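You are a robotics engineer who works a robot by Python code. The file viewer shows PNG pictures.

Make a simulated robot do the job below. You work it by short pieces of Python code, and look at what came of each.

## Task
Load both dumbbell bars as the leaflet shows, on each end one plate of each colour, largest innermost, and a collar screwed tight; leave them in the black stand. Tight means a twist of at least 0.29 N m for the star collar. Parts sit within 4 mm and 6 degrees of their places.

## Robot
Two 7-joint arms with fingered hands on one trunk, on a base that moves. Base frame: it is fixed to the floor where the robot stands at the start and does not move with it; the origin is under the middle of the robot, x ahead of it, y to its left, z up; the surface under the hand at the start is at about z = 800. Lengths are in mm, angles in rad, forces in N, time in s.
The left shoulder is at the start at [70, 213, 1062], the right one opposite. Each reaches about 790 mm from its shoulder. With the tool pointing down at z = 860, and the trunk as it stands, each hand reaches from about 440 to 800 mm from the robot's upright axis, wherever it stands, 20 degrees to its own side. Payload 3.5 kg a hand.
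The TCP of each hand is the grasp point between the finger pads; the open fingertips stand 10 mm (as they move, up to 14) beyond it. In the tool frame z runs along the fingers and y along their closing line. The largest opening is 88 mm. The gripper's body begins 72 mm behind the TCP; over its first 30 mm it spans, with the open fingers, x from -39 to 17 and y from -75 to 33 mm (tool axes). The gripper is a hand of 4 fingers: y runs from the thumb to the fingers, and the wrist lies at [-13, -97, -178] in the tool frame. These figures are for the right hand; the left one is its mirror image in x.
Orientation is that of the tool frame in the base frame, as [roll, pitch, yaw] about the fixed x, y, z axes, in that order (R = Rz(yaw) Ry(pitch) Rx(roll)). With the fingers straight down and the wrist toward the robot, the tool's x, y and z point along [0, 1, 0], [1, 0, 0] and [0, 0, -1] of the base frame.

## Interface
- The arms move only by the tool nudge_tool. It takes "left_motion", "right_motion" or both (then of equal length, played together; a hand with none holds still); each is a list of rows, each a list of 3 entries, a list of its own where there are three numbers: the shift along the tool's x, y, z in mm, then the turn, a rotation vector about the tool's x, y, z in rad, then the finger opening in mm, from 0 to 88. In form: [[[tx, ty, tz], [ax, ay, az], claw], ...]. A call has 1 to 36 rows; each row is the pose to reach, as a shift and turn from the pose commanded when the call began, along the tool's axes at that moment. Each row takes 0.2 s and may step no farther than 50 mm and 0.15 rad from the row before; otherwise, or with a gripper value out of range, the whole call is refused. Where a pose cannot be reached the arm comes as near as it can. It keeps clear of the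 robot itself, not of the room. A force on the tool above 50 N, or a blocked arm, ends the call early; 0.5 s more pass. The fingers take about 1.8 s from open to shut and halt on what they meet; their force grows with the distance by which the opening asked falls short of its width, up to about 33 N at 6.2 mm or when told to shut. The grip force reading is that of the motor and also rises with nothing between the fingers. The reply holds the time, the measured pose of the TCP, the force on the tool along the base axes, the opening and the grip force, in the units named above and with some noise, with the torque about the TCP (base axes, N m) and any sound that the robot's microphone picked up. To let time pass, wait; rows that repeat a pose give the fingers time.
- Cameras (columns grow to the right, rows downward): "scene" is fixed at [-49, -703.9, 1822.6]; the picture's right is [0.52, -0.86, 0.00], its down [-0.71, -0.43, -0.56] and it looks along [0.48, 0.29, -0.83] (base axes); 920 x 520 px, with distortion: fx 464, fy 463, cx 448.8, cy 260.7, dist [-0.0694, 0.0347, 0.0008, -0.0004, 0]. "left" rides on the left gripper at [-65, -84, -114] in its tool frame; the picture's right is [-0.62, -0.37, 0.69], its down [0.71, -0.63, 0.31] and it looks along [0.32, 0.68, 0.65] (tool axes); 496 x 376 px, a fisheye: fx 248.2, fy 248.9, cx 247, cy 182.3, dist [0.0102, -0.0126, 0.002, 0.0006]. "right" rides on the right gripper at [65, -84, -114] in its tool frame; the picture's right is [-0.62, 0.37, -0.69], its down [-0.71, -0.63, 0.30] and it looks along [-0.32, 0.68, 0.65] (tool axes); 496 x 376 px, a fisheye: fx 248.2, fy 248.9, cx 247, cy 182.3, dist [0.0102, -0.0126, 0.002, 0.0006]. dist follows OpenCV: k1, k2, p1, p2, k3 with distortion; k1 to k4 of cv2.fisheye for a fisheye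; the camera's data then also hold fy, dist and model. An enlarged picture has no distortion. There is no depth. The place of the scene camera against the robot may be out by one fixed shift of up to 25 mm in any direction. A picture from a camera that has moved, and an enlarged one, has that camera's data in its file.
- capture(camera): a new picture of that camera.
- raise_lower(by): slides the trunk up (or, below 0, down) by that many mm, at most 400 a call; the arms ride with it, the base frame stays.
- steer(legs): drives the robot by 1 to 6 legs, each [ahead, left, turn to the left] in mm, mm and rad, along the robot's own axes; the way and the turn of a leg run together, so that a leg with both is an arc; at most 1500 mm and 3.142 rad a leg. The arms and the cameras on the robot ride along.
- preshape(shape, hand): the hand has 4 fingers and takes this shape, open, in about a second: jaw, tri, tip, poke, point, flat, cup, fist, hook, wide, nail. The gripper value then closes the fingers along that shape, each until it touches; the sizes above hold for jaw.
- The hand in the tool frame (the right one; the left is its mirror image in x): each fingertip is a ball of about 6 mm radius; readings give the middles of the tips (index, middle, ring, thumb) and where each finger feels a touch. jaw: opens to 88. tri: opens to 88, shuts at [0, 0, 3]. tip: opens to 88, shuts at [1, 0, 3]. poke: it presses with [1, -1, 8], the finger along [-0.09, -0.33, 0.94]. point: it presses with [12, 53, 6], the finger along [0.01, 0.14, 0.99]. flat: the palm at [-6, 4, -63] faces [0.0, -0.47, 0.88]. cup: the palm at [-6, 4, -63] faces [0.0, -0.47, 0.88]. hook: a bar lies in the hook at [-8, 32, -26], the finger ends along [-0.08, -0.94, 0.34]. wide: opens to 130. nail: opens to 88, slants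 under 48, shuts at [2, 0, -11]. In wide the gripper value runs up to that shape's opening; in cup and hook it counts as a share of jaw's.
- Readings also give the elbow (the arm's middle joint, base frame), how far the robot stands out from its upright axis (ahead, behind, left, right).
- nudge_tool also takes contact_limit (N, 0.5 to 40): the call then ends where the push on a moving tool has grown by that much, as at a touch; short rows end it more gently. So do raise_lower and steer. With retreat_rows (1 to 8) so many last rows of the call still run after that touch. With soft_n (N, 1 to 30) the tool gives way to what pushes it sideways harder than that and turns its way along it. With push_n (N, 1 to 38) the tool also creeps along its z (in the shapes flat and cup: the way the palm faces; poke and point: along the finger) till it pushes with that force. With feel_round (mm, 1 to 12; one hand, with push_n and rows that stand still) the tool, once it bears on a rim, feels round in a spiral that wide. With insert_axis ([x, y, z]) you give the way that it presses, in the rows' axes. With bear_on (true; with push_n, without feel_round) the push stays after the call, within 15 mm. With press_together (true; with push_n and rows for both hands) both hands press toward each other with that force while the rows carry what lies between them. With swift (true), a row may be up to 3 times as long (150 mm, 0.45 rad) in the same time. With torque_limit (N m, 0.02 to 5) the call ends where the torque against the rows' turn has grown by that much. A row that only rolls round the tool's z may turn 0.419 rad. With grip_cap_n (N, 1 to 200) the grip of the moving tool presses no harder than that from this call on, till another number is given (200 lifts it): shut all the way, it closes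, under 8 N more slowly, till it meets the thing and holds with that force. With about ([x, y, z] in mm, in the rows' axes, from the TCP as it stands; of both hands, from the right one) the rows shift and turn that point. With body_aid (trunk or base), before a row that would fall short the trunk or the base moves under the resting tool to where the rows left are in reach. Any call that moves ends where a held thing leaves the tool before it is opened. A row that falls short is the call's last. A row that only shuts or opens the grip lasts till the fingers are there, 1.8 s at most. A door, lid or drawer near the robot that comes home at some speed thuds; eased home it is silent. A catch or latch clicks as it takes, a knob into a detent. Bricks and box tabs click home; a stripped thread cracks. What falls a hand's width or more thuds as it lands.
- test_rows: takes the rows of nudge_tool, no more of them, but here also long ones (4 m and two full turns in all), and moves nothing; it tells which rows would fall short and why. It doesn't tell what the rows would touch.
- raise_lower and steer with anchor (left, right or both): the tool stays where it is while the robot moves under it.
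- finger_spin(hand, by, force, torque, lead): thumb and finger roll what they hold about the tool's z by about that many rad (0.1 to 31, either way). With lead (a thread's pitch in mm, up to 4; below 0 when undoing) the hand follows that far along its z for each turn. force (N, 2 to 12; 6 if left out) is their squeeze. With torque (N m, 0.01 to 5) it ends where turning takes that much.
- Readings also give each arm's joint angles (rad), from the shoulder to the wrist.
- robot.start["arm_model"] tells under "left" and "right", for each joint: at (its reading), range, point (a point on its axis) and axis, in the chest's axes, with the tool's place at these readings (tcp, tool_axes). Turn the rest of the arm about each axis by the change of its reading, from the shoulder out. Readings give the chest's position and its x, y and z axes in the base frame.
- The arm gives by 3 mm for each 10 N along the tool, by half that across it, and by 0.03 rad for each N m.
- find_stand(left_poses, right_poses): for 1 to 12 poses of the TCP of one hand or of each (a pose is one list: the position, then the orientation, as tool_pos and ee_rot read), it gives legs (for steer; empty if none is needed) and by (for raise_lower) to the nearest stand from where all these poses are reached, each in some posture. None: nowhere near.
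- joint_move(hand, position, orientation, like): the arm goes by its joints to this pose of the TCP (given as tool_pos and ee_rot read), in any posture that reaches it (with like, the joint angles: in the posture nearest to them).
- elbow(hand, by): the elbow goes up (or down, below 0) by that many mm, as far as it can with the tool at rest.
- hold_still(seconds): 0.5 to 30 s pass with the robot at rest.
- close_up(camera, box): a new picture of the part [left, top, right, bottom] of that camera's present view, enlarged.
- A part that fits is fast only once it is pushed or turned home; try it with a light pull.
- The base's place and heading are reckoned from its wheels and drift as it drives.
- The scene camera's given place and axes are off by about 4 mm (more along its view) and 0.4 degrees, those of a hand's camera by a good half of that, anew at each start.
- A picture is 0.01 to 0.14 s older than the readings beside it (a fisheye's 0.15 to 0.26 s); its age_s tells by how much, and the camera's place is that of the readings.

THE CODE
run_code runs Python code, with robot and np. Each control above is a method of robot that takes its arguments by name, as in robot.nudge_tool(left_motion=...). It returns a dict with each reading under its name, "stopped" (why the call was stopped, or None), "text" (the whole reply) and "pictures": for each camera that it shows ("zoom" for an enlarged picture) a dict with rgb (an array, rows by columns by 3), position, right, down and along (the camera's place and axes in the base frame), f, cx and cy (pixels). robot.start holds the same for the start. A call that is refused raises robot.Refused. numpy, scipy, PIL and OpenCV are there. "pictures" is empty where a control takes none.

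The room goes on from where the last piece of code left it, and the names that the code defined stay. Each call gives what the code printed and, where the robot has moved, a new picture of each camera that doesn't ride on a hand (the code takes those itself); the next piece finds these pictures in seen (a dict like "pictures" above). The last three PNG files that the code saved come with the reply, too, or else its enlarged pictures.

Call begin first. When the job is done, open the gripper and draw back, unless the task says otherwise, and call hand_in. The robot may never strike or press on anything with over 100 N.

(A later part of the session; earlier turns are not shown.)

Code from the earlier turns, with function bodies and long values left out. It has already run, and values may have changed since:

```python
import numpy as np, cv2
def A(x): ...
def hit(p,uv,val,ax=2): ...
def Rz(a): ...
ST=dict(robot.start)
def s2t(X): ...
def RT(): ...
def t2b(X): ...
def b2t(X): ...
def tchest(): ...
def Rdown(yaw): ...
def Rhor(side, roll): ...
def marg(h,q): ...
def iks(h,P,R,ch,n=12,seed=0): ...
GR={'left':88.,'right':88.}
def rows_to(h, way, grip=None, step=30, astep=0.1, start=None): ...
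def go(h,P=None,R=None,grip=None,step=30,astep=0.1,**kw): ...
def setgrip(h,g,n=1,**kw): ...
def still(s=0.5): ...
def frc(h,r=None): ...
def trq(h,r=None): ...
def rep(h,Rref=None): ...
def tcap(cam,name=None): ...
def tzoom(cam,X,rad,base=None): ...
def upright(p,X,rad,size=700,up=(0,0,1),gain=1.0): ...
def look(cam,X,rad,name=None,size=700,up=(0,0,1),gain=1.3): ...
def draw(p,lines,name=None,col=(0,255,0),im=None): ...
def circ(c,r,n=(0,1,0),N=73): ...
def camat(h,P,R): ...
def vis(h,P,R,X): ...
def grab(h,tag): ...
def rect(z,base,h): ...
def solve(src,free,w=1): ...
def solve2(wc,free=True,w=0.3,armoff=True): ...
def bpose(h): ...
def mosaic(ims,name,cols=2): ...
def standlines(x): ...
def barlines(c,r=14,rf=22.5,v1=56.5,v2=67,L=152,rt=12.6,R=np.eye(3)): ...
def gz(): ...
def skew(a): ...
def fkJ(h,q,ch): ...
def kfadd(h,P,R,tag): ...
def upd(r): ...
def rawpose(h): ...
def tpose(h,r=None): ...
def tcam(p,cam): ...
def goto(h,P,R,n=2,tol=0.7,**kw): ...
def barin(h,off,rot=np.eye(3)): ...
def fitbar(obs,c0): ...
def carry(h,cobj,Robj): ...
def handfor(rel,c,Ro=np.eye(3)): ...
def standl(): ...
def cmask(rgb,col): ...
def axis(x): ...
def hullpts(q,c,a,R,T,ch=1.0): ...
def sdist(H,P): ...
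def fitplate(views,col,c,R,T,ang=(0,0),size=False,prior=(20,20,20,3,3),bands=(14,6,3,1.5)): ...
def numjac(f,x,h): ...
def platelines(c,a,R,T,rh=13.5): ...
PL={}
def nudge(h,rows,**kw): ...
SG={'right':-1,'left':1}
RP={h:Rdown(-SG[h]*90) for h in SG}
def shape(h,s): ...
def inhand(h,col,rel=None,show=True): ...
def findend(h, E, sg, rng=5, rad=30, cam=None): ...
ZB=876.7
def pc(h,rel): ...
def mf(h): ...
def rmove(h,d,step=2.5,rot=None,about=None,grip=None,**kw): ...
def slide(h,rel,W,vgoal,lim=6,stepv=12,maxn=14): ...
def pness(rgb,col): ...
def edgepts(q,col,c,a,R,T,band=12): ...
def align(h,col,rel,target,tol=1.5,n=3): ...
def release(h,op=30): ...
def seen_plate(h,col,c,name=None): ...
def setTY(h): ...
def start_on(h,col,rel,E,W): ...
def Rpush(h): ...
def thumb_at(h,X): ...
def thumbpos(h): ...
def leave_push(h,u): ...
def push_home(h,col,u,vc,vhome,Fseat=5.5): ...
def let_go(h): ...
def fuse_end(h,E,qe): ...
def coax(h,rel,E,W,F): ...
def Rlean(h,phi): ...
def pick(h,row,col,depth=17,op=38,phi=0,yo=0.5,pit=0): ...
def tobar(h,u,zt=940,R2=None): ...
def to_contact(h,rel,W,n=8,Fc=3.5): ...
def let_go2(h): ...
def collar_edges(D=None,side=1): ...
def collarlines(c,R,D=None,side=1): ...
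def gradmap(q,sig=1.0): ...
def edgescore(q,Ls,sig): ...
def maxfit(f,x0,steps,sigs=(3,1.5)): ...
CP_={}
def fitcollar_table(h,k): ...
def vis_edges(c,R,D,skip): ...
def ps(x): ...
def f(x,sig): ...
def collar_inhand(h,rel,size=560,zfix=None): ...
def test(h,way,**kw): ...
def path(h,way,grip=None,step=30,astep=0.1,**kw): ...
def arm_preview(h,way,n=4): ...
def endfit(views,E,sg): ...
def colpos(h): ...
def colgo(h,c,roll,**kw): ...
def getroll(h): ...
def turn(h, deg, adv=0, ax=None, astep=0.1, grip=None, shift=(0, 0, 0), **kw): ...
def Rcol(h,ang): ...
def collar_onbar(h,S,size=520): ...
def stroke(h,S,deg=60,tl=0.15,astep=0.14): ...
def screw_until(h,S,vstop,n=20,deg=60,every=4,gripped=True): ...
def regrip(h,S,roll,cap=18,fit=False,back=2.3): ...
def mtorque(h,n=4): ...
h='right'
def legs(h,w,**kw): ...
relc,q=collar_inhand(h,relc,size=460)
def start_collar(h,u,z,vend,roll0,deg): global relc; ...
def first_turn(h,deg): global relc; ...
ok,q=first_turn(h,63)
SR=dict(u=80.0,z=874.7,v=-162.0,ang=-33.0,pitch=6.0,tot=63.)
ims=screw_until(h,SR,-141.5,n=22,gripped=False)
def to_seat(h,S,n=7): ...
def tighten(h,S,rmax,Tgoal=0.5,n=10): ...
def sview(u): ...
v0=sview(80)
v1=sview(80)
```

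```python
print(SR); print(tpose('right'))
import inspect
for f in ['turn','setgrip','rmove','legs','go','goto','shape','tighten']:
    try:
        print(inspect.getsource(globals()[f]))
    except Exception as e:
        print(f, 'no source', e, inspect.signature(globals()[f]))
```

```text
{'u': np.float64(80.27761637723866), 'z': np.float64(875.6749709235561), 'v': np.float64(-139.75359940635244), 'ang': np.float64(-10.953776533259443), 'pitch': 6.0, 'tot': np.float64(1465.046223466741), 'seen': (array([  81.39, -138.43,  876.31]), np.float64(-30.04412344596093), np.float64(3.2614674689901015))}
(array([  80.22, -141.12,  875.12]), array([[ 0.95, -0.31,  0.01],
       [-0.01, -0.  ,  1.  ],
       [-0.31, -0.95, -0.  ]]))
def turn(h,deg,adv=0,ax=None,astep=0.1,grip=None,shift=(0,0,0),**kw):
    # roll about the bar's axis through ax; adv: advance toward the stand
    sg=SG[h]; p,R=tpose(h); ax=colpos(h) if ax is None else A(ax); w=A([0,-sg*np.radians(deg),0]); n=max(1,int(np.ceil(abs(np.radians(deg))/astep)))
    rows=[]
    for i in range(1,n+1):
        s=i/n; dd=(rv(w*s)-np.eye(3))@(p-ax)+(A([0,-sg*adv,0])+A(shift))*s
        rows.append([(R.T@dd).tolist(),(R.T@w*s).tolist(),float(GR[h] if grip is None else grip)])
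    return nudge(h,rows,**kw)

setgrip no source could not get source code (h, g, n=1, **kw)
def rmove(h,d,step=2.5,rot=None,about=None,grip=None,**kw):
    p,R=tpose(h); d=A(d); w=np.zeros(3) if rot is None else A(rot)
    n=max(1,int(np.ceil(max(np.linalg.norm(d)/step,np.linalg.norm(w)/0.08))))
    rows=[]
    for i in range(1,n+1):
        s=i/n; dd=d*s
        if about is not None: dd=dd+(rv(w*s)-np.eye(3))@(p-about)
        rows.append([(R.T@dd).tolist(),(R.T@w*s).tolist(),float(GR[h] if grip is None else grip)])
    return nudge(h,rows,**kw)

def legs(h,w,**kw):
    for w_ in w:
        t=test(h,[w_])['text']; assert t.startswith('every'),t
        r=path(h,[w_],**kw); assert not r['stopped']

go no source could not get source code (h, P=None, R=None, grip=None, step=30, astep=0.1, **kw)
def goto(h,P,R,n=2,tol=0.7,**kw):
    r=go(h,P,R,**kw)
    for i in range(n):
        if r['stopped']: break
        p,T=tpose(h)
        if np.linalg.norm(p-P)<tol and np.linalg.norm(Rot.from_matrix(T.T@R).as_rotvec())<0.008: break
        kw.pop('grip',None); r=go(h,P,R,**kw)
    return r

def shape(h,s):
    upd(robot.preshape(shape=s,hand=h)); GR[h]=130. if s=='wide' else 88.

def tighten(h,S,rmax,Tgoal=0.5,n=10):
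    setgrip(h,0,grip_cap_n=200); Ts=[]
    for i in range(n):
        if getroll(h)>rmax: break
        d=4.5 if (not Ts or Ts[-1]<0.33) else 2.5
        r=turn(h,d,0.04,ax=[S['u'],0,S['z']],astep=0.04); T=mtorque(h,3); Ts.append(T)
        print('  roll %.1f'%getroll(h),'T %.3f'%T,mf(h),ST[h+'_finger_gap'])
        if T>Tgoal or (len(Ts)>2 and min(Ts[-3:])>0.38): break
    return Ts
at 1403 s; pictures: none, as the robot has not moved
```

```python
h='right'
print(mtorque(h,3))
turn(h,-3,0,ax=[SR['u'],0,SR['z']]); print(mtorque(h,3), mf(h))
setgrip(h,50); setgrip(h,72); print(ST[h+'_finger_gap'],mf(h))
r=rmove(h,[0,-45,0],step=9); print(r['stopped'],tpose(h)[0],mf(h))
legs(h,[([80,-230,940],Rhor(h,-20)),([85,-260,1010],Rhor(h,-50))])
print(tpose(h))
for y in (30,60,90): print(y,test(h,[([85,-300,1030],Rdown(y))])['text'][:200])
import inspect
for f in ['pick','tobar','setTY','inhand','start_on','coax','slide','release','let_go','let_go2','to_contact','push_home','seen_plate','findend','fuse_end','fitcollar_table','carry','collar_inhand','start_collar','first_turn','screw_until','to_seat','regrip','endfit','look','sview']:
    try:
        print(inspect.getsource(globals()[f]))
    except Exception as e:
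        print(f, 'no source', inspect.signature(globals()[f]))
```

```text
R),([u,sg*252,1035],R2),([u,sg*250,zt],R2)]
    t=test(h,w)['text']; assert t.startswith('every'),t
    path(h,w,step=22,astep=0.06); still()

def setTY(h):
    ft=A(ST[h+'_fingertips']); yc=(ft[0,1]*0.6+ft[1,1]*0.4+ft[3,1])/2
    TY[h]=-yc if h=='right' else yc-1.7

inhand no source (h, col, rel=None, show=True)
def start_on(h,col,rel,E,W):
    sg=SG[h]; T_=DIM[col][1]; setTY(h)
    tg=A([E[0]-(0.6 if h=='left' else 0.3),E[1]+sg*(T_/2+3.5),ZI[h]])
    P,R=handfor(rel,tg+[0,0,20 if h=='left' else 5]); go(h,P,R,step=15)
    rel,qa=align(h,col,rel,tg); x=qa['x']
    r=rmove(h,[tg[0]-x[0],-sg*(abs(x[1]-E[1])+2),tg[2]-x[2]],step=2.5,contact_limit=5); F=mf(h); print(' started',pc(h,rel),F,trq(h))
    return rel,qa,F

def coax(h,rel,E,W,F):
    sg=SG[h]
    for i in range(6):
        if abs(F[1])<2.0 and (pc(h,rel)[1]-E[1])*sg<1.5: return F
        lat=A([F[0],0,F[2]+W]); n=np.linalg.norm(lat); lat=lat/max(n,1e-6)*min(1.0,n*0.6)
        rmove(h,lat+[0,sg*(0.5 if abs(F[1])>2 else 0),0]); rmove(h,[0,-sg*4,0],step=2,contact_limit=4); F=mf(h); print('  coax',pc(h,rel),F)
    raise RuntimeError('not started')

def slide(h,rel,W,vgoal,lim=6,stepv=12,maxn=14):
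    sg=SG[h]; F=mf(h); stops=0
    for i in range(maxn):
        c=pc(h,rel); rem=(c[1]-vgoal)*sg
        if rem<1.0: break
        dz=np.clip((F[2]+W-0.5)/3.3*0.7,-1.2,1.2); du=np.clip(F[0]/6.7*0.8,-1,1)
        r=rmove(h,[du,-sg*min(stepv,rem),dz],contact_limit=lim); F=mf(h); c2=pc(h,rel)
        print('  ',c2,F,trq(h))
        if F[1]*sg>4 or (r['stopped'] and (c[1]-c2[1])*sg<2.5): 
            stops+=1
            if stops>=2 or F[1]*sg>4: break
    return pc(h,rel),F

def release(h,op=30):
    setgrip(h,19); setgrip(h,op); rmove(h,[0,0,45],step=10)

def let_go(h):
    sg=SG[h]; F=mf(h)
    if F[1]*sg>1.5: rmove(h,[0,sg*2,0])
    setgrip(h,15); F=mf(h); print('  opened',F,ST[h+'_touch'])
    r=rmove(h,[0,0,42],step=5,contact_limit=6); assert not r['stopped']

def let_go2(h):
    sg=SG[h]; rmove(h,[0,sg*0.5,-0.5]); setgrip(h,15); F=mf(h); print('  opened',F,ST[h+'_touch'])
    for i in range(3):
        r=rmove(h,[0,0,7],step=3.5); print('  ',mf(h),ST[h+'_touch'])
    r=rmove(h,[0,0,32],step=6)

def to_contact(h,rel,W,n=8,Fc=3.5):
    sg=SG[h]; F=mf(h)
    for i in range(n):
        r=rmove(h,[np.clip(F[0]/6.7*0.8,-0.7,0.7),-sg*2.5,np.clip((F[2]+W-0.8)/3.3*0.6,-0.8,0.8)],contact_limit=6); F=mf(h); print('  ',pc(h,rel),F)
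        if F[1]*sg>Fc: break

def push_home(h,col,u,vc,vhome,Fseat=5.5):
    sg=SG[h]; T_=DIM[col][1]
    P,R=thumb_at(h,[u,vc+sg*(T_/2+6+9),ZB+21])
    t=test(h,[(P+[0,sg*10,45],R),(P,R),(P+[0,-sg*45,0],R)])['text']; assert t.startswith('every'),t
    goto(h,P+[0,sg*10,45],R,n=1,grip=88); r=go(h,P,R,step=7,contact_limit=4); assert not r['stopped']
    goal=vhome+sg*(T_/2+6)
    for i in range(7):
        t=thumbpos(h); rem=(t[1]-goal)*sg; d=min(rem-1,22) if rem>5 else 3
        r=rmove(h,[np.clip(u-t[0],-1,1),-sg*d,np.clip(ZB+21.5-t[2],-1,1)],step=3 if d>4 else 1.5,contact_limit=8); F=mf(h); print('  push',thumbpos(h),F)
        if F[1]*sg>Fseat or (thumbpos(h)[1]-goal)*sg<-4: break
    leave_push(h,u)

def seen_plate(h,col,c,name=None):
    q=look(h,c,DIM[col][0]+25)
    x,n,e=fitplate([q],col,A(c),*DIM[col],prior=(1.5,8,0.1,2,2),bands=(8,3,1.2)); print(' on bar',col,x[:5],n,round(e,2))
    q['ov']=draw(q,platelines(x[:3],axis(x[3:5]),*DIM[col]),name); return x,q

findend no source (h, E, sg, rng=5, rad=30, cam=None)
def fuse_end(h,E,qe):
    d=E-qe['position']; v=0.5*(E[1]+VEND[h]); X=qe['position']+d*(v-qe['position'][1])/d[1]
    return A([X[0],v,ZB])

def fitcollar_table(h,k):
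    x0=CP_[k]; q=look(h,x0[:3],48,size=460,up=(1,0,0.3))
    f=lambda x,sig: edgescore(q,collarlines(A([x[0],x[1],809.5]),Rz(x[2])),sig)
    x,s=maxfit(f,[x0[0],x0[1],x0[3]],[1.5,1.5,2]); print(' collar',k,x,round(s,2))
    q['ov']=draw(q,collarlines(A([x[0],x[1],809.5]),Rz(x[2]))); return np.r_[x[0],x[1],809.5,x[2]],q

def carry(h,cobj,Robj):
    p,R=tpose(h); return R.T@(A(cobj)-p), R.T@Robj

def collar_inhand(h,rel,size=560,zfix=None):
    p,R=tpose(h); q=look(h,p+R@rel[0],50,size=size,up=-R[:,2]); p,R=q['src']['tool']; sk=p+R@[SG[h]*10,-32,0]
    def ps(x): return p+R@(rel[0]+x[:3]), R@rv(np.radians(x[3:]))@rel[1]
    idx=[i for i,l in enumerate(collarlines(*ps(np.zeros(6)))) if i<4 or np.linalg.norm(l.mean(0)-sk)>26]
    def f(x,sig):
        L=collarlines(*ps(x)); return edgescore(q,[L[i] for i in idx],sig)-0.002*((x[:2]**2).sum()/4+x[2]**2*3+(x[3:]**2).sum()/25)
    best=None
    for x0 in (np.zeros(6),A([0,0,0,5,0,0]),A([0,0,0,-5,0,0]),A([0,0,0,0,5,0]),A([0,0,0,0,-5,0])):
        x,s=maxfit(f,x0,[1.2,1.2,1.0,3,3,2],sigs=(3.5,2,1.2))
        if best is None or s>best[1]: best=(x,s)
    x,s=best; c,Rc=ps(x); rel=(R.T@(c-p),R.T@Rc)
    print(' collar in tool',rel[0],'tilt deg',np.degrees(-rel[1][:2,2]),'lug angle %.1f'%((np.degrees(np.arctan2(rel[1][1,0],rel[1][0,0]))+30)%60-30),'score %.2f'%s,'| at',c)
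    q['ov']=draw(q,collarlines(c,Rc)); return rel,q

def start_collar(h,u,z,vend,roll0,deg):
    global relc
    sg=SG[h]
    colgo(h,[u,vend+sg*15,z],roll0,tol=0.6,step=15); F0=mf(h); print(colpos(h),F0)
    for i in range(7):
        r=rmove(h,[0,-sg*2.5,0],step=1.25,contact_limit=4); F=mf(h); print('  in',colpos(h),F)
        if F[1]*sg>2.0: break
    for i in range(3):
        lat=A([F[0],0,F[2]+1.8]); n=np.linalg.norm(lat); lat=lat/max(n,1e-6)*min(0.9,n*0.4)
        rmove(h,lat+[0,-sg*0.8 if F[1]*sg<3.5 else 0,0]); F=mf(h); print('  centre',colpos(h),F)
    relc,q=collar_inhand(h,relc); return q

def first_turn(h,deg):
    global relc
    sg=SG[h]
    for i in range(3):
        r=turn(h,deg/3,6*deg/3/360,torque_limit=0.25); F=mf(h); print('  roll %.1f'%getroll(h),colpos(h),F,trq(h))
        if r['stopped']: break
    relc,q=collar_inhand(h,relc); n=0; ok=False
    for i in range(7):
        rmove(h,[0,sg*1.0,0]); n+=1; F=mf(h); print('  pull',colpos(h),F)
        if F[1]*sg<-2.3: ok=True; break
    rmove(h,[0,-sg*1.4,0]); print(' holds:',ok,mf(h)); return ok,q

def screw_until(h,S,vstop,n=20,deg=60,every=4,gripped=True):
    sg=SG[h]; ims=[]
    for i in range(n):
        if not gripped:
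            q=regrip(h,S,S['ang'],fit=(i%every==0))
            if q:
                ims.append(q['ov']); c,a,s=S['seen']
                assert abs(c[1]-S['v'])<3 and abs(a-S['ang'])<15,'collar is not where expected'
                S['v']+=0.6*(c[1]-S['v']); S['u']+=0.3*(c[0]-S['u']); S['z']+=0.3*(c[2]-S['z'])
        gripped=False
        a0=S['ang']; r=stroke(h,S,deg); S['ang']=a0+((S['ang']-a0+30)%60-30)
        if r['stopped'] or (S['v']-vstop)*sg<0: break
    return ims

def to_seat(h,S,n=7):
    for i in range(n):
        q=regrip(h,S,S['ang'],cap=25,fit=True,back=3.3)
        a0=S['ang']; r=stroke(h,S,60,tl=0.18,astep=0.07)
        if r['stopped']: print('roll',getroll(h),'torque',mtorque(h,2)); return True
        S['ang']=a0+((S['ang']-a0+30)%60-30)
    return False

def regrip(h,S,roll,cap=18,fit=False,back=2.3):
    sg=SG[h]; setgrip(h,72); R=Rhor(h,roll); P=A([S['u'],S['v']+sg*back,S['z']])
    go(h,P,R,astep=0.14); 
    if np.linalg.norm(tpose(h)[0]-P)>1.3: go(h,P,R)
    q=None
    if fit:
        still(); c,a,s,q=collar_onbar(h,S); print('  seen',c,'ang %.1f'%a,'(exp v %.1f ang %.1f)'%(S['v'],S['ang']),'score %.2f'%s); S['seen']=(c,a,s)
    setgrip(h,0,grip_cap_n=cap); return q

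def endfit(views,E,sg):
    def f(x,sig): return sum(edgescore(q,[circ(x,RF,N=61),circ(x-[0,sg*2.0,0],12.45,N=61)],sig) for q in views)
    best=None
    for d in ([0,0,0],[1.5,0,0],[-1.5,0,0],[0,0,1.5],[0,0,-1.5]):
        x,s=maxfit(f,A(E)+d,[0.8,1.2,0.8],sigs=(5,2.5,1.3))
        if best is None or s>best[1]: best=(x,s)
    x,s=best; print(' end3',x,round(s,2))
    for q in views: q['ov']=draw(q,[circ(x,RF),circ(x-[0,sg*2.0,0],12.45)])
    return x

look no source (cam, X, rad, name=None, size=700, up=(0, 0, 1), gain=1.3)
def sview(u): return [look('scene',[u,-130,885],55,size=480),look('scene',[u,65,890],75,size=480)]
at 1417 s; pictures: scene
```

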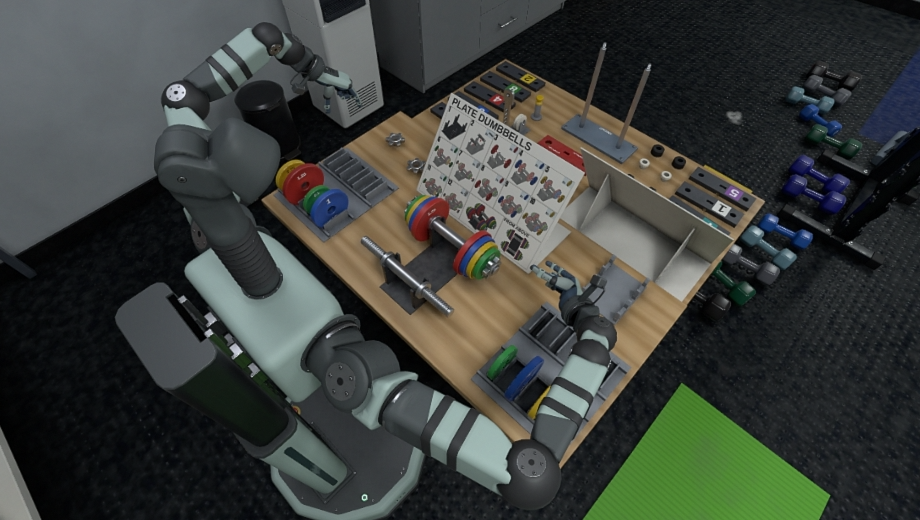

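```python
print(tpose('right'),tpose('left'))
print(CP_)
for y in (30,60,90): print(y,test('right',[([85,-300,1030],Rdown(y))])['text'][:200])
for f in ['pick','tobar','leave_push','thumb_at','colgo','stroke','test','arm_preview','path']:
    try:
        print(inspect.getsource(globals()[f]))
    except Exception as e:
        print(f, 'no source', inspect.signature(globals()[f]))
print({k:v for k,v in PL.items()})
print(ST.keys())
```

```text
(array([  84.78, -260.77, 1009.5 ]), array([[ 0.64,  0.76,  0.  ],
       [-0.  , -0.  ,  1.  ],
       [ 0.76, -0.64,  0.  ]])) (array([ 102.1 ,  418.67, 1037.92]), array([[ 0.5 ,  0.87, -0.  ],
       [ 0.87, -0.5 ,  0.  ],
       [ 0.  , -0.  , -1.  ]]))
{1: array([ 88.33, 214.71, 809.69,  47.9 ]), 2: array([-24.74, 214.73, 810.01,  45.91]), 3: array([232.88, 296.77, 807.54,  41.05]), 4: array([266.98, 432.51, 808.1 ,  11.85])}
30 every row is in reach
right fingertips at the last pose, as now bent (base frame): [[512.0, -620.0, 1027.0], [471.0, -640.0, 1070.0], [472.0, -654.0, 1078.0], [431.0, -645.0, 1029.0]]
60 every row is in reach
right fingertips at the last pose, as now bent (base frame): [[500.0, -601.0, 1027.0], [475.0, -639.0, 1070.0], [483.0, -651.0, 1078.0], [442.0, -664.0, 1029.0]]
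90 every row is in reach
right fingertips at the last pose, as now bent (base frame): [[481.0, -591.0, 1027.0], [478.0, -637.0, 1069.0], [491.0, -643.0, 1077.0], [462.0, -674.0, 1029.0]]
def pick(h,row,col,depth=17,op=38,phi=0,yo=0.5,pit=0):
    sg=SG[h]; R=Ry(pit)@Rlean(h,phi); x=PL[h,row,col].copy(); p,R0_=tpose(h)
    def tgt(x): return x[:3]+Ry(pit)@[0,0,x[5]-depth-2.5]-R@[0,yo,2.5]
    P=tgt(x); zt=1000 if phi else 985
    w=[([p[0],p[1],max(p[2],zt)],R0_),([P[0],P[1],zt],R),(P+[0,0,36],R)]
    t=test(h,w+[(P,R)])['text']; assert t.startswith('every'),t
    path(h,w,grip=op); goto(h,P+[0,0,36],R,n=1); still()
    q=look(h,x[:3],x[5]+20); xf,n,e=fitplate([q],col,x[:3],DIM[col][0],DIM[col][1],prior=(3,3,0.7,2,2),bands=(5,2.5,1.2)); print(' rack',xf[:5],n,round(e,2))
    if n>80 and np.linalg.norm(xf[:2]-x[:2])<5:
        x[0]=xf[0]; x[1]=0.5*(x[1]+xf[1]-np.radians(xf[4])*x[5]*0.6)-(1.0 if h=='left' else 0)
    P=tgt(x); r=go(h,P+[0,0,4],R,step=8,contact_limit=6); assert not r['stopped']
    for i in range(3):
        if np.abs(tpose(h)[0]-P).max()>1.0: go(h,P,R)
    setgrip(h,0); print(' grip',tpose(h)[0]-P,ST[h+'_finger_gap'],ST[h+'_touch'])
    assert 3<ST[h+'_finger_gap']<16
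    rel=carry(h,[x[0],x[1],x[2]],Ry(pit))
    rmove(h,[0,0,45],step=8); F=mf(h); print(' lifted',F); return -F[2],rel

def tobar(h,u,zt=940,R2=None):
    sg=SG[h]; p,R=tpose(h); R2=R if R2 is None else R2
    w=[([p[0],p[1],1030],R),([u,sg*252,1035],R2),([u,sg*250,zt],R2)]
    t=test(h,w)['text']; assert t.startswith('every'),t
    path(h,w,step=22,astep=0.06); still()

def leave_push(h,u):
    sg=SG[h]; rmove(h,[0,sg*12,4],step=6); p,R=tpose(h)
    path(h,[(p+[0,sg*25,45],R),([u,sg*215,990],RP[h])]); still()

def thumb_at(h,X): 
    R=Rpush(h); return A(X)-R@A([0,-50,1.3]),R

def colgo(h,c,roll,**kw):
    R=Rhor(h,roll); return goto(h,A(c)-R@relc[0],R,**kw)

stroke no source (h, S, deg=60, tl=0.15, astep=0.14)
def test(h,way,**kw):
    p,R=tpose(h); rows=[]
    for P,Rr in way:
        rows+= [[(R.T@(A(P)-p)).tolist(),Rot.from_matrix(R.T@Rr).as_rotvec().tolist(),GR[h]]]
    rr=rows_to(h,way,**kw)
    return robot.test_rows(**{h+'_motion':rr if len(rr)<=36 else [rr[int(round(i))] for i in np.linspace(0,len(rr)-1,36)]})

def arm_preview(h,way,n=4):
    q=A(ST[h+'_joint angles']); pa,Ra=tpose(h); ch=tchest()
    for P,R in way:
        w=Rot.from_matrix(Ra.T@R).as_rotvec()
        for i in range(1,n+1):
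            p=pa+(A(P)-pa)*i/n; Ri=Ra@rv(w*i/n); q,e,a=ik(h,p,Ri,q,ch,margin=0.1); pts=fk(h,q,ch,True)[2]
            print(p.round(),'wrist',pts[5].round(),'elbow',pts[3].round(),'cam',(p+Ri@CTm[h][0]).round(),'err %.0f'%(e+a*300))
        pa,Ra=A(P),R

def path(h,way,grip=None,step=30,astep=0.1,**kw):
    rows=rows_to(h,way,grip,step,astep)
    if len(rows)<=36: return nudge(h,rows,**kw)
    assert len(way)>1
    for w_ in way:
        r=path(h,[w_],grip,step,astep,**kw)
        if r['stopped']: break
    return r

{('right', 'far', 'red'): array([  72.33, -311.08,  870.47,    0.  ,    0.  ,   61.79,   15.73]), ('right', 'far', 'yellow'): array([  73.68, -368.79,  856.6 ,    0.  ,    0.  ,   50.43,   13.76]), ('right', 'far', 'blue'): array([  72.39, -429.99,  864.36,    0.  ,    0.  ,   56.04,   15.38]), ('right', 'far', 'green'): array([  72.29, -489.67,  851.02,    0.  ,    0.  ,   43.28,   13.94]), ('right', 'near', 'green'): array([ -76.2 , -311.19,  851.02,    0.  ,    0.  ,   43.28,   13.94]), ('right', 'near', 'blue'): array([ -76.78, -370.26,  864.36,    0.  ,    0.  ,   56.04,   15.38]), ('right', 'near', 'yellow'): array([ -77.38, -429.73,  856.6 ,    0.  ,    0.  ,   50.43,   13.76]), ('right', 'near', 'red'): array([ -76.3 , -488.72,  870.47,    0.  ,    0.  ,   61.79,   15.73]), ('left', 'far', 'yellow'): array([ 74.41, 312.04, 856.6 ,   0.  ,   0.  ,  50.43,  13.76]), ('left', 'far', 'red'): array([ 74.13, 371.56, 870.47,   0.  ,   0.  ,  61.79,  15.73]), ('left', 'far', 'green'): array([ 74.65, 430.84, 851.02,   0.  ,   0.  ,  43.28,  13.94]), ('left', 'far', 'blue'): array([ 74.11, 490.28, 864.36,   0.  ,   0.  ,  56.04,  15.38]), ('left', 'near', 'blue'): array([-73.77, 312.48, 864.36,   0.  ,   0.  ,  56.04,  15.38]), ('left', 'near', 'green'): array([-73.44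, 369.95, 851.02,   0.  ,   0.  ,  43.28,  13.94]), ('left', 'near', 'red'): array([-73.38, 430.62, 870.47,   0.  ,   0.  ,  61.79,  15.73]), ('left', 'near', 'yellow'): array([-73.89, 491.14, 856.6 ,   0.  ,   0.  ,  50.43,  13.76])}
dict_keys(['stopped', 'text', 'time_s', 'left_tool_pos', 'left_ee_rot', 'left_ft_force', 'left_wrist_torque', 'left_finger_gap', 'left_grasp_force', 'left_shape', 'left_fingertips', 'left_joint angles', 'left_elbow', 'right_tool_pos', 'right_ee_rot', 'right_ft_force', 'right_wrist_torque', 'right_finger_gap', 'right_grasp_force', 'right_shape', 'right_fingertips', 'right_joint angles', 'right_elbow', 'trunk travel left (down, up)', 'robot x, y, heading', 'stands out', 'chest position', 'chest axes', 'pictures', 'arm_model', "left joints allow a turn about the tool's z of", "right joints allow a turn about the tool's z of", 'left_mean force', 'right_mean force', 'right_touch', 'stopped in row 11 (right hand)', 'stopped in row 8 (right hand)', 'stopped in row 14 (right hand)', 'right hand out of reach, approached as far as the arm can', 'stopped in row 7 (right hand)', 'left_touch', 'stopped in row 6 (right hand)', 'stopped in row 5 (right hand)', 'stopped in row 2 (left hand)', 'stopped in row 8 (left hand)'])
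at 1417 s; pictures: scene
```

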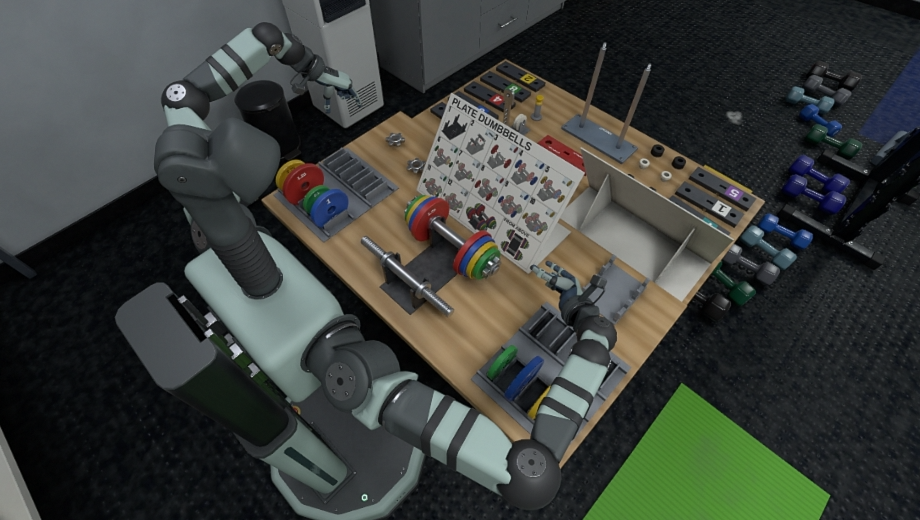

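```python
legs('right',[([85,-330,1040],Rdown(60)),([90,-440,1045],Rdown(30))])
h='left'; k=4
x0=CP_[k]; R=Rdown(41.9)
w=[([200,430,1000],Rdown(10)),([x0[0],x0[1],960],R),([x0[0],x0[1],900],R)]
print(test(h,w+[([x0[0],x0[1],812],R)])['text'][:300])
arm_preview(h,w+[([x0[0],x0[1],812],R)],2)
print(tchest())
```

```text
every row is in reach
left fingertips at the last pose, as now bent (base frame): [[852.0, 61.0, 809.0], [809.0, 45.0, 853.0], [800.0, 56.0, 860.0], [777.0, 20.0, 810.0]]
[ 151.  424. 1019.] wrist [  58.  454. 1197.] elbow [-211.  456. 1218.] cam [  57.  375. 1133.] err 0
[ 200.  430. 1000.] wrist [ 102.  426. 1178.] elbow [-166.  422. 1218.] cam [ 129.  352. 1114.] err 0
[233. 431. 980.] wrist [ 141.  400. 1158.] elbow [-123.  381. 1208.] cam [ 187.  336. 1094.] err 0
[267. 433. 960.] wrist [ 186.  377. 1138.] elbow [ -65.  290. 1156.] cam [ 248.  328. 1074.] err 0
[267. 433. 930.] wrist [ 186.  377. 1108.] elbow [ -67.  303. 1147.] cam [ 248.  328. 1044.] err 0
[267. 433. 900.] wrist [ 186.  377. 1078.] elbow [ -68.  312. 1136.] cam [ 248.  328. 1014.] err 0
[267. 433. 856.] wrist [ 186.  377. 1034.] elbow [ -67.  314. 1112.] cam [248. 328. 970.] err 0
[267. 433. 812.] wrist [186. 377. 990.] elbow [ -64.  303. 1079.] cam [248. 328. 926.] err 0
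(array([-414.62,    4.79, 1101.7 ]), array([[ 1., -0.,  0.],
       [ 0.,  1., -0.],
       [-0.,  0.,  1.]]))
at 1424 s; pictures: scene
```

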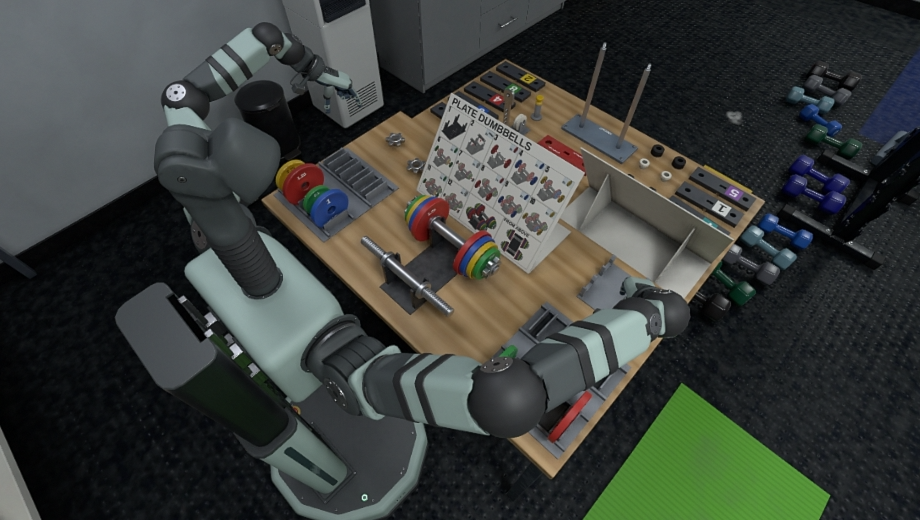

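```python
h='left'
legs(h,w[:2],grip=62); still()
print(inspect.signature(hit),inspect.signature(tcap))
q=tcap('left'); from PIL import Image
Image.fromarray(q['rgb']).resize((992,752)).save('a.png')
s=tcap('scene')
for px in [(528,272),(417,182)]:
    try: print(px,hit(s,px,801))
    except Exception as e: print(e)
q1=look('scene',[240,320,850],150,'b.png',size=600)
```

```text
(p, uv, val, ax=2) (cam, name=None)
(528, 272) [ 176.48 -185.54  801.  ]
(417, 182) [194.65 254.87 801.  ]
at 1429 s; pictures: scene, a.png, b.png
```

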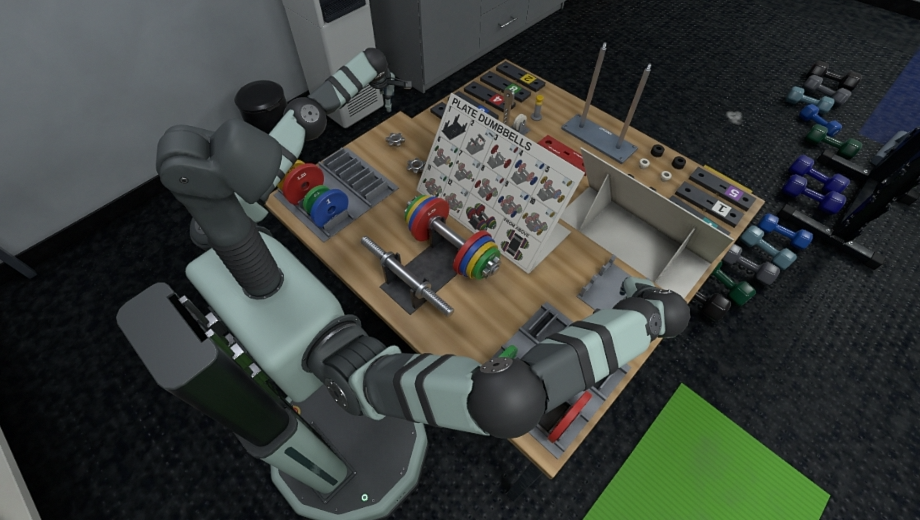

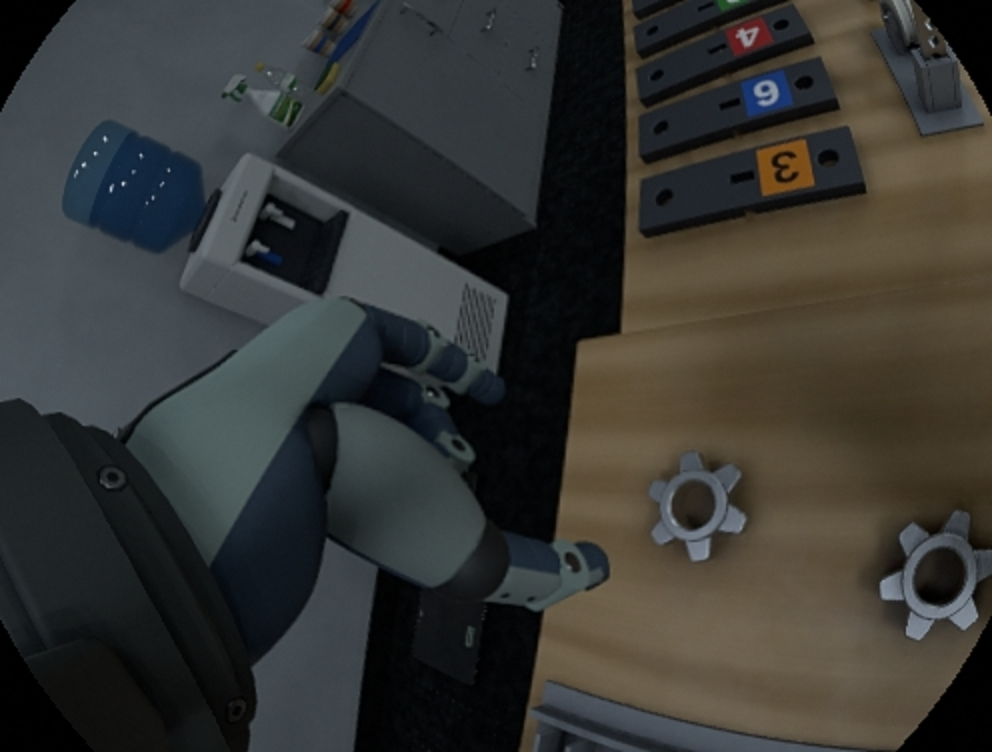

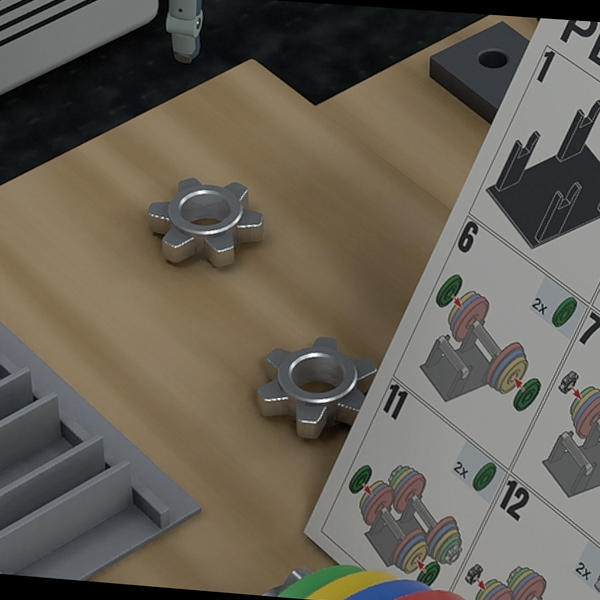

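```python
h='left'; k=4; R=Rdown(41.9)
goto(h,A([x0[0],x0[1],900]),R,n=1); still()
x,q=fitcollar_table(h,k)
mosaic([q['ov']],'a.png',1)
print(x, ST['left_finger_gap'], ST['left_shape'], GR)
```

```text
collar 4 [265.6  430.3   11.98] 3.97
[265.6  430.3  809.5   11.98] 58.3 tip {'left': 62.0, 'right': 72.0}
at 1431 s; pictures: scene, a.png
```

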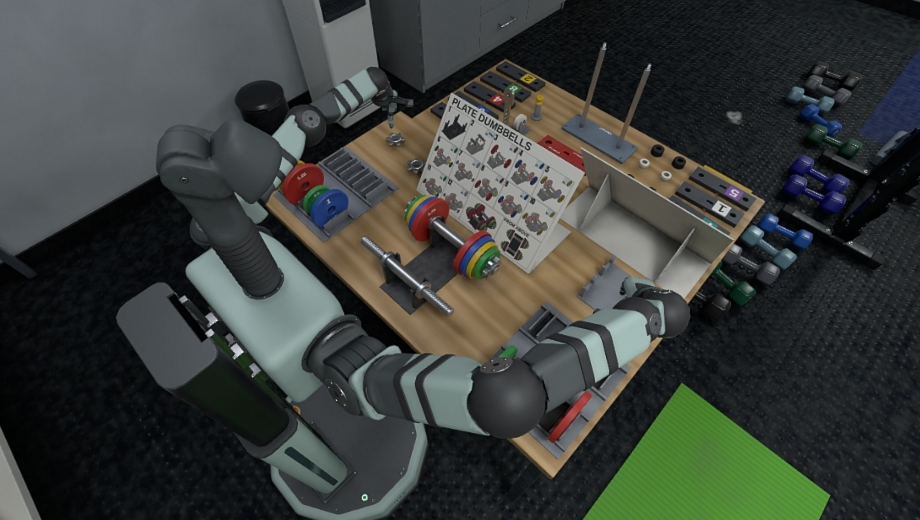

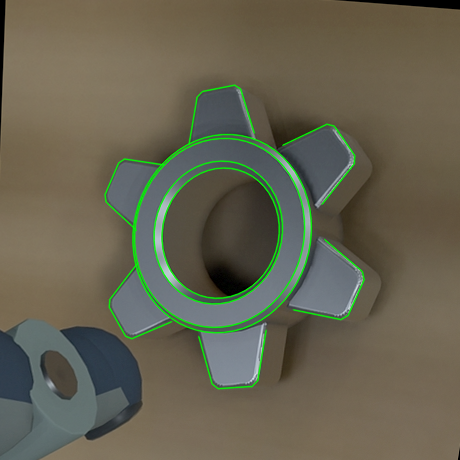

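```python
def pickcollar(h,x,R):
    global relc
    goto(h,A([x[0],x[1],845]),R,n=1,step=12)
    r=go(h,A([x[0],x[1],815]),R,step=5,contact_limit=4); assert not r['stopped'],r['text']
    for i in range(2):
        if np.abs(tpose(h)[0]-[x[0],x[1],812]).max()>0.7: go(h,A([x[0],x[1],812]),R)
    print(tpose(h)[0],mf(h))
    setgrip(h,0,grip_cap_n=18); print(' grip',ST[h+'_finger_gap'],ST[h+'_touch'],mf(h))
    relc=carry(h,x[:3],Rz(x[3]))
    rmove(h,[0,0,16],step=4); rmove(h,[0,0,50],step=10); print(mf(h))
    relc,q2=collar_inhand(h,relc); return q2
q2=pickcollar('left',x,R); mosaic([q2['ov']],'a.png',1)
for yw in (-45,-60):
    w=[([240,420,1030],Rdown(20)),([20,200,1040],Rdown(-20)),([10,-215,1030],Rdown(yw)),([10,-215,812],Rdown(yw))]
    print(test('left',w)['text'][:300])
arm_preview('left',w,2)
```

```text
[265.19 430.43 812.72] [-0.07  0.   -0.22]
 grip 35.5 [[-0.7, 20.6, 3.3], None, None, [0.1, -20.1, 2.0]] [ 0.24 -0.5   0.  ]
[-0.13  0.13 -2.31]
 collar in tool [-0.67 -0.41  4.65] tilt deg [-0.74 -0.38] lug angle 1.7 score 3.28 | at [266.36 430.67 875.79]
every row is in reach
left fingertips at the last pose, as now bent (base frame): [[426.0, -552.0, 809.0], [420.0, -527.0, 862.0], [432.0, -518.0, 867.0], [403.0, -513.0, 810.0]]
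every row is in reach
left fingertips at the last pose, as now bent (base frame): [[420.0, -554.0, 809.0], [421.0, -528.0, 862.0], [435.0, -523.0, 867.0], [408.0, -510.0, 810.0]]
[253. 426. 955.] wrist [ 164.  386. 1133.] elbow [ -99.  354. 1192.] cam [ 215.  327. 1069.] err 0
[ 240.  420. 1030.] wrist [ 145.  399. 1208.] elbow [-121.  362. 1230.] cam [ 183.  331. 1144.] err 0
[ 130.  310. 1035.] wrist [  33.  323. 1213.] elbow [-204.  434. 1247.] cam [  46.  245. 1149.] err 0
[  20.  200. 1040.] wrist [ -67.  245. 1218.] elbow [-233.  446. 1255.] cam [ -81.  168. 1154.] err 0
[  15.   -8. 1035.] wrist [ -51.   64. 1213.] elbow [-149.  306. 1304.] cam [ -91.   -3. 1149.] err 0
[  10. -215. 1030.] wrist [ -28. -125. 1208.] elbow [-126.  130. 1279.] cam [ -88. -175. 1144.] err 0
[  10. -215.  921.] wrist [ -28. -125. 1099.] elbow [ -96.  121. 1226.] cam [ -88. -175. 1035.] err 0
[  10. -215.  812.] wrist [ -28. -125.  990.] elbow [ -76.  108. 1152.] cam [ -88. -175.  926.] err 0
at 1442 s; pictures: scene, a.png
```

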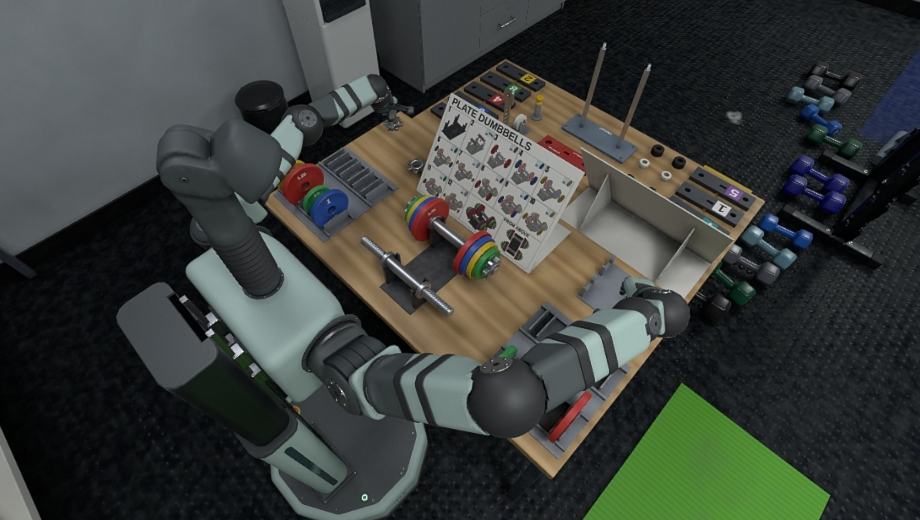

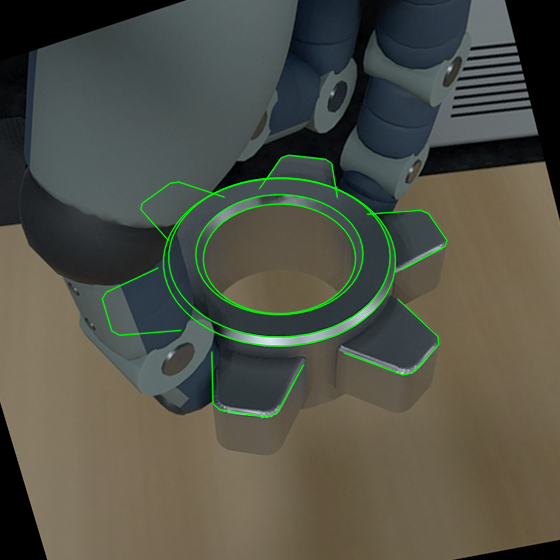

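```python
h='left'; R=Rdown(-45)
legs(h,[([240,420,1030],Rdown(20)),([20,200,1040],Rdown(-20)),([5,-215,1030],R),([5,-215,900],R)],step=25,astep=0.08); still()
print(mf(h),ST['left_finger_gap'],ST['left_elbow'])
relc,q2=collar_inhand(h,relc)
q=tcap('left'); Image.fromarray(q['rgb']).resize((992,752)).save('b.png')
```

```text
[-0.06  0.12 -1.54] 33.0 [379.6, -200.8, 1223.9]
 collar in tool [-1.27 -0.48  4.84] tilt deg [-1.47 -0.95] lug angle 1.2 score 3.20 | at [   3.72 -216.42  892.84]
at 1455 s; pictures: scene, b.png
```

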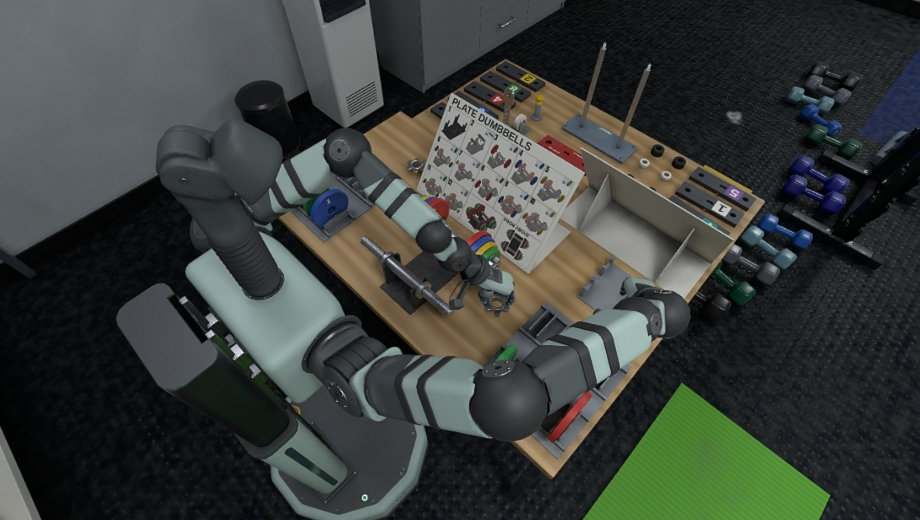

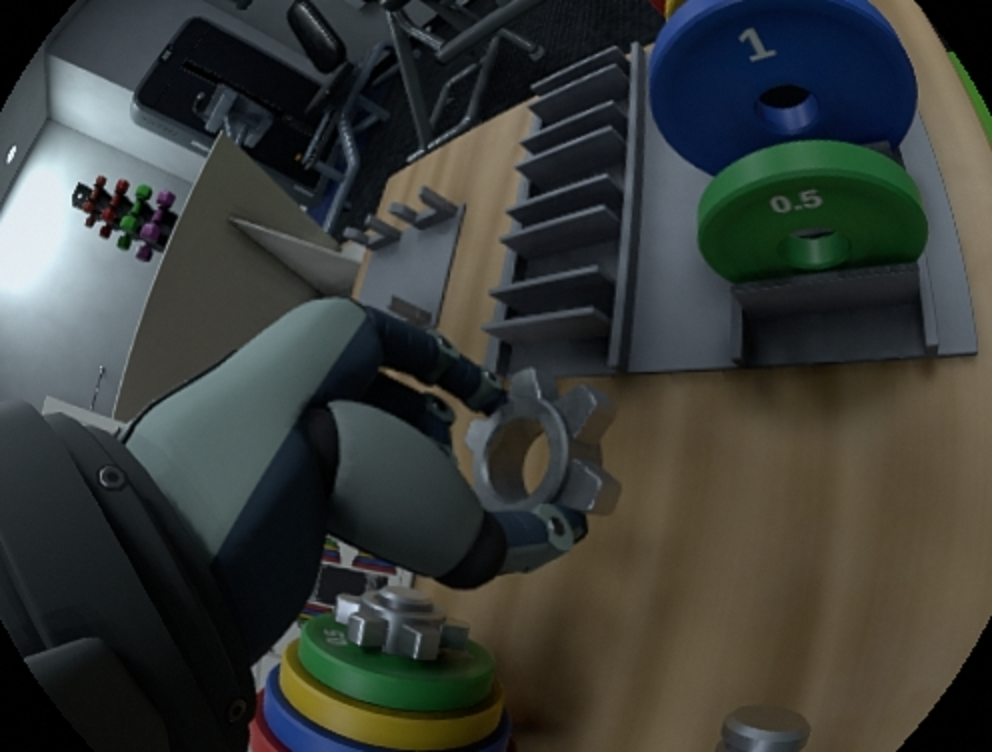

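```python
h='left'
r=go(h,A([5,-215,822]),R,step=7,contact_limit=4); print(r['stopped'],tpose(h)[0],mf(h))
assert not r['stopped']
for i in range(8):
    r=rmove(h,[0,0,-2],step=2,contact_limit=4); F=mf(h); print(tpose(h)[0],F)
    if F[2]>0.3: break
p,Rr=tpose(h); c=p+Rr@relc[0]; Rc=Rr@relc[1]; ang=np.degrees(np.arctan2(Rc[1,0],Rc[0,0]))%60; print(c,ang)
setgrip(h,48); setgrip(h,62); print(mf(h))
r=rmove(h,[0,0,85],step=8); still()
CP_[4]=A([c[0],c[1],809.5,ang]); x,q=fitcollar_table(h,4); mosaic([q['ov']],'a.png',1)
```

```text
None [   4.11 -215.55  823.18] [ 0.26  0.13 -1.74]
[   3.7  -215.08  820.35] [-0.01  0.15 -2.06]
[   3.85 -215.19  818.54] [-0.12 -0.45 -2.08]
[   4.49 -214.43  816.7 ] [ 0.54 -0.53 -1.95]
[   4.19 -214.59  814.29] [ 0.06 -0.54 -1.34]
[   5.18 -214.64  813.92] [0.17 0.67 1.2 ]
[   3.96 -215.2   809.08] 43.77575542882893
[ 0.25 -0.35  0.22]
 collar 4 [   4.95 -213.15   44.08] 3.44
at 1470 s; pictures: scene, a.png
```

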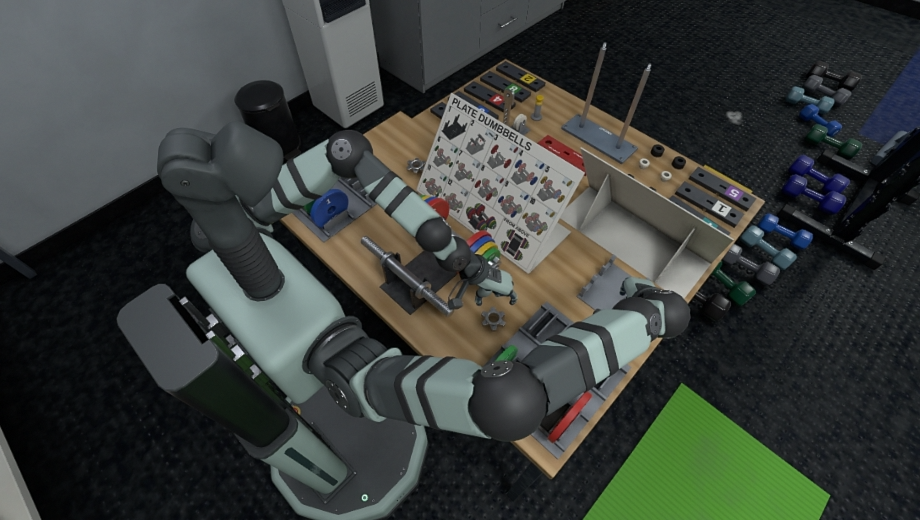

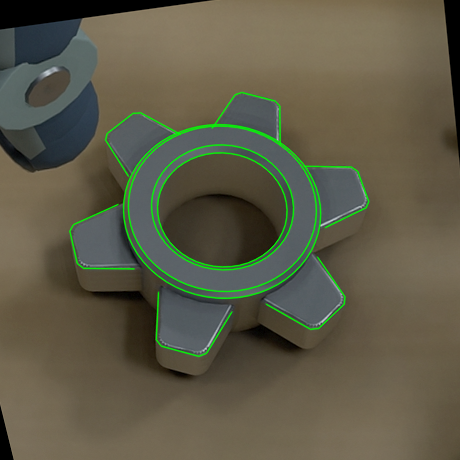

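```python
CP_[4]=A([5,-214,809.5,44.0])
legs('left',[([5,-215,1030],Rdown(-45)),([20,100,1045],Rdown(-40)),([20,330,1045],Rdown(-45))])
for h in ('left','right'):
    shape(h,'jaw'); setgrip(h,60,grip_cap_n=200)
print(RP)
legs('left',[([-20,330,1030],RP['left'])]); legs('right',[([-20,-380,1030],RP['right'])])
print(tchest()[0], ST['trunk travel left (down, up)'])
def reachcheck():
    for h in ('right','left'):
        sg=SG[h]
        for col,depth,phi in (('red',17,0),('blue',17,0),('yellow',13,10),('green',11,20)):
            x=PL[h,'near',col]; R=Rlean(h,phi); P=x[:3]+[0,0,x[5]-depth-2.5]
            R2=Rlean(h,16) if col=='green' else R
            w=[([P[0],P[1],1000],R),(P,R),([P[0],P[1],1030],R),([-80,sg*252,1035],R2),([-80,sg*250,940],R2),([-80,sg*165,ZB+x[5]-depth],R2),([-80,sg*(76 if col=='red' else 120),ZB+x[5]-depth],R2)]
            print(h,col,test(h,w)['text'].split('\n')[0][:250])
        P,R=thumb_at(h,[-80,sg*160,ZB+21]); print(h,'push',test(h,[([-80,sg*195,985],RP[h]),(P,R),(P+[0,-sg*60,0],R)])['text'].split('\n')[0][:250])
reachcheck()
```

```text
{'right': array([[-1.,  0.,  0.],
       [ 0.,  1.,  0.],
       [ 0.,  0., -1.]]), 'left': array([[ 1.,  0.,  0.],
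       [ 0., -1.,  0.],
       [ 0.,  0., -1.]])}
[-414.3     4.77 1103.1 ] [-666.0, 174.0]
right red every row is in reach
right blue every row is in reach
right yellow right hand would fall short: row 13, 14, 15, 16, 17 (row 13: joint 1, 7 at its end (1 is at the shoulder); short by 21.0 mm and 0.0 rad; another posture of the arm reaches the last pose; with body_aid the robot looks for a place from which the rows a
right green every row is in reach
right push every row is in reach
left red left hand would fall short: row 12, 13, 14 (row 12: joint 1, 7 at its end (1 is at the shoulder); short by 30.0 mm and 0.0 rad; another posture of the arm reaches the last pose; with body_aid the robot looks for a place from which the rows are in rea
left blue every row is in reach
left yellow left hand would fall short: row 18, 19, 20 (row 18: joint 1, 7 at its end (1 is at the shoulder); short by 20.0 mm and 0.0 rad; another posture of the arm reaches the last pose; with body_aid the robot looks for a place from which the rows are in rea
left green every row is in reach
left push every row is in reach
at 1486 s; pictures: scene
```

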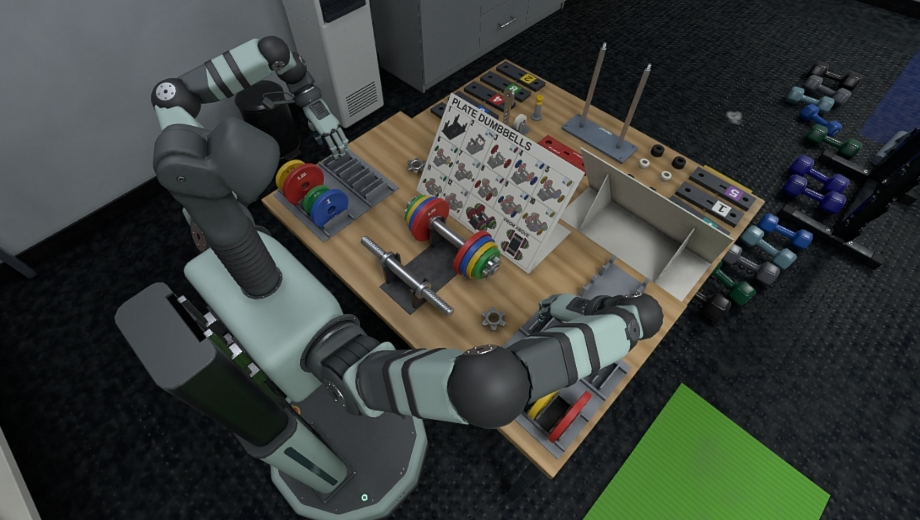

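```python
upd(robot.raise_lower(by=90))
print(tchest()[0],tpose('left')[0],tpose('right')[0])
legs('left',[([-40,330,1040],RP['left'])]); legs('right',[([-40,-380,1040],RP['right'])])
print(tchest()[0])
reachcheck()
print(ST['left_joint angles'],ST['right_joint angles'])
```

```text
[-413.93    5.37 1192.6 ] [ -19.21  328.53 1120.64] [ -20.77 -378.76 1119.18]
[-414.34    5.37 1192.6 ]
right red every row is in reach
right blue every row is in reach
right yellow every row is in reach
right green every row is in reach
right push every row is in reach
left red every row is in reach
left blue every row is in reach
left yellow every row is in reach
left green every row is in reach
left push every row is in reach
[2.627, 1.253, 0.618, 1.85, 1.173, -0.843, -2.475] [2.866, 0.737, -0.424, 1.773, -0.07, -1.134, -2.105]
at 1490 s; pictures: scene
```

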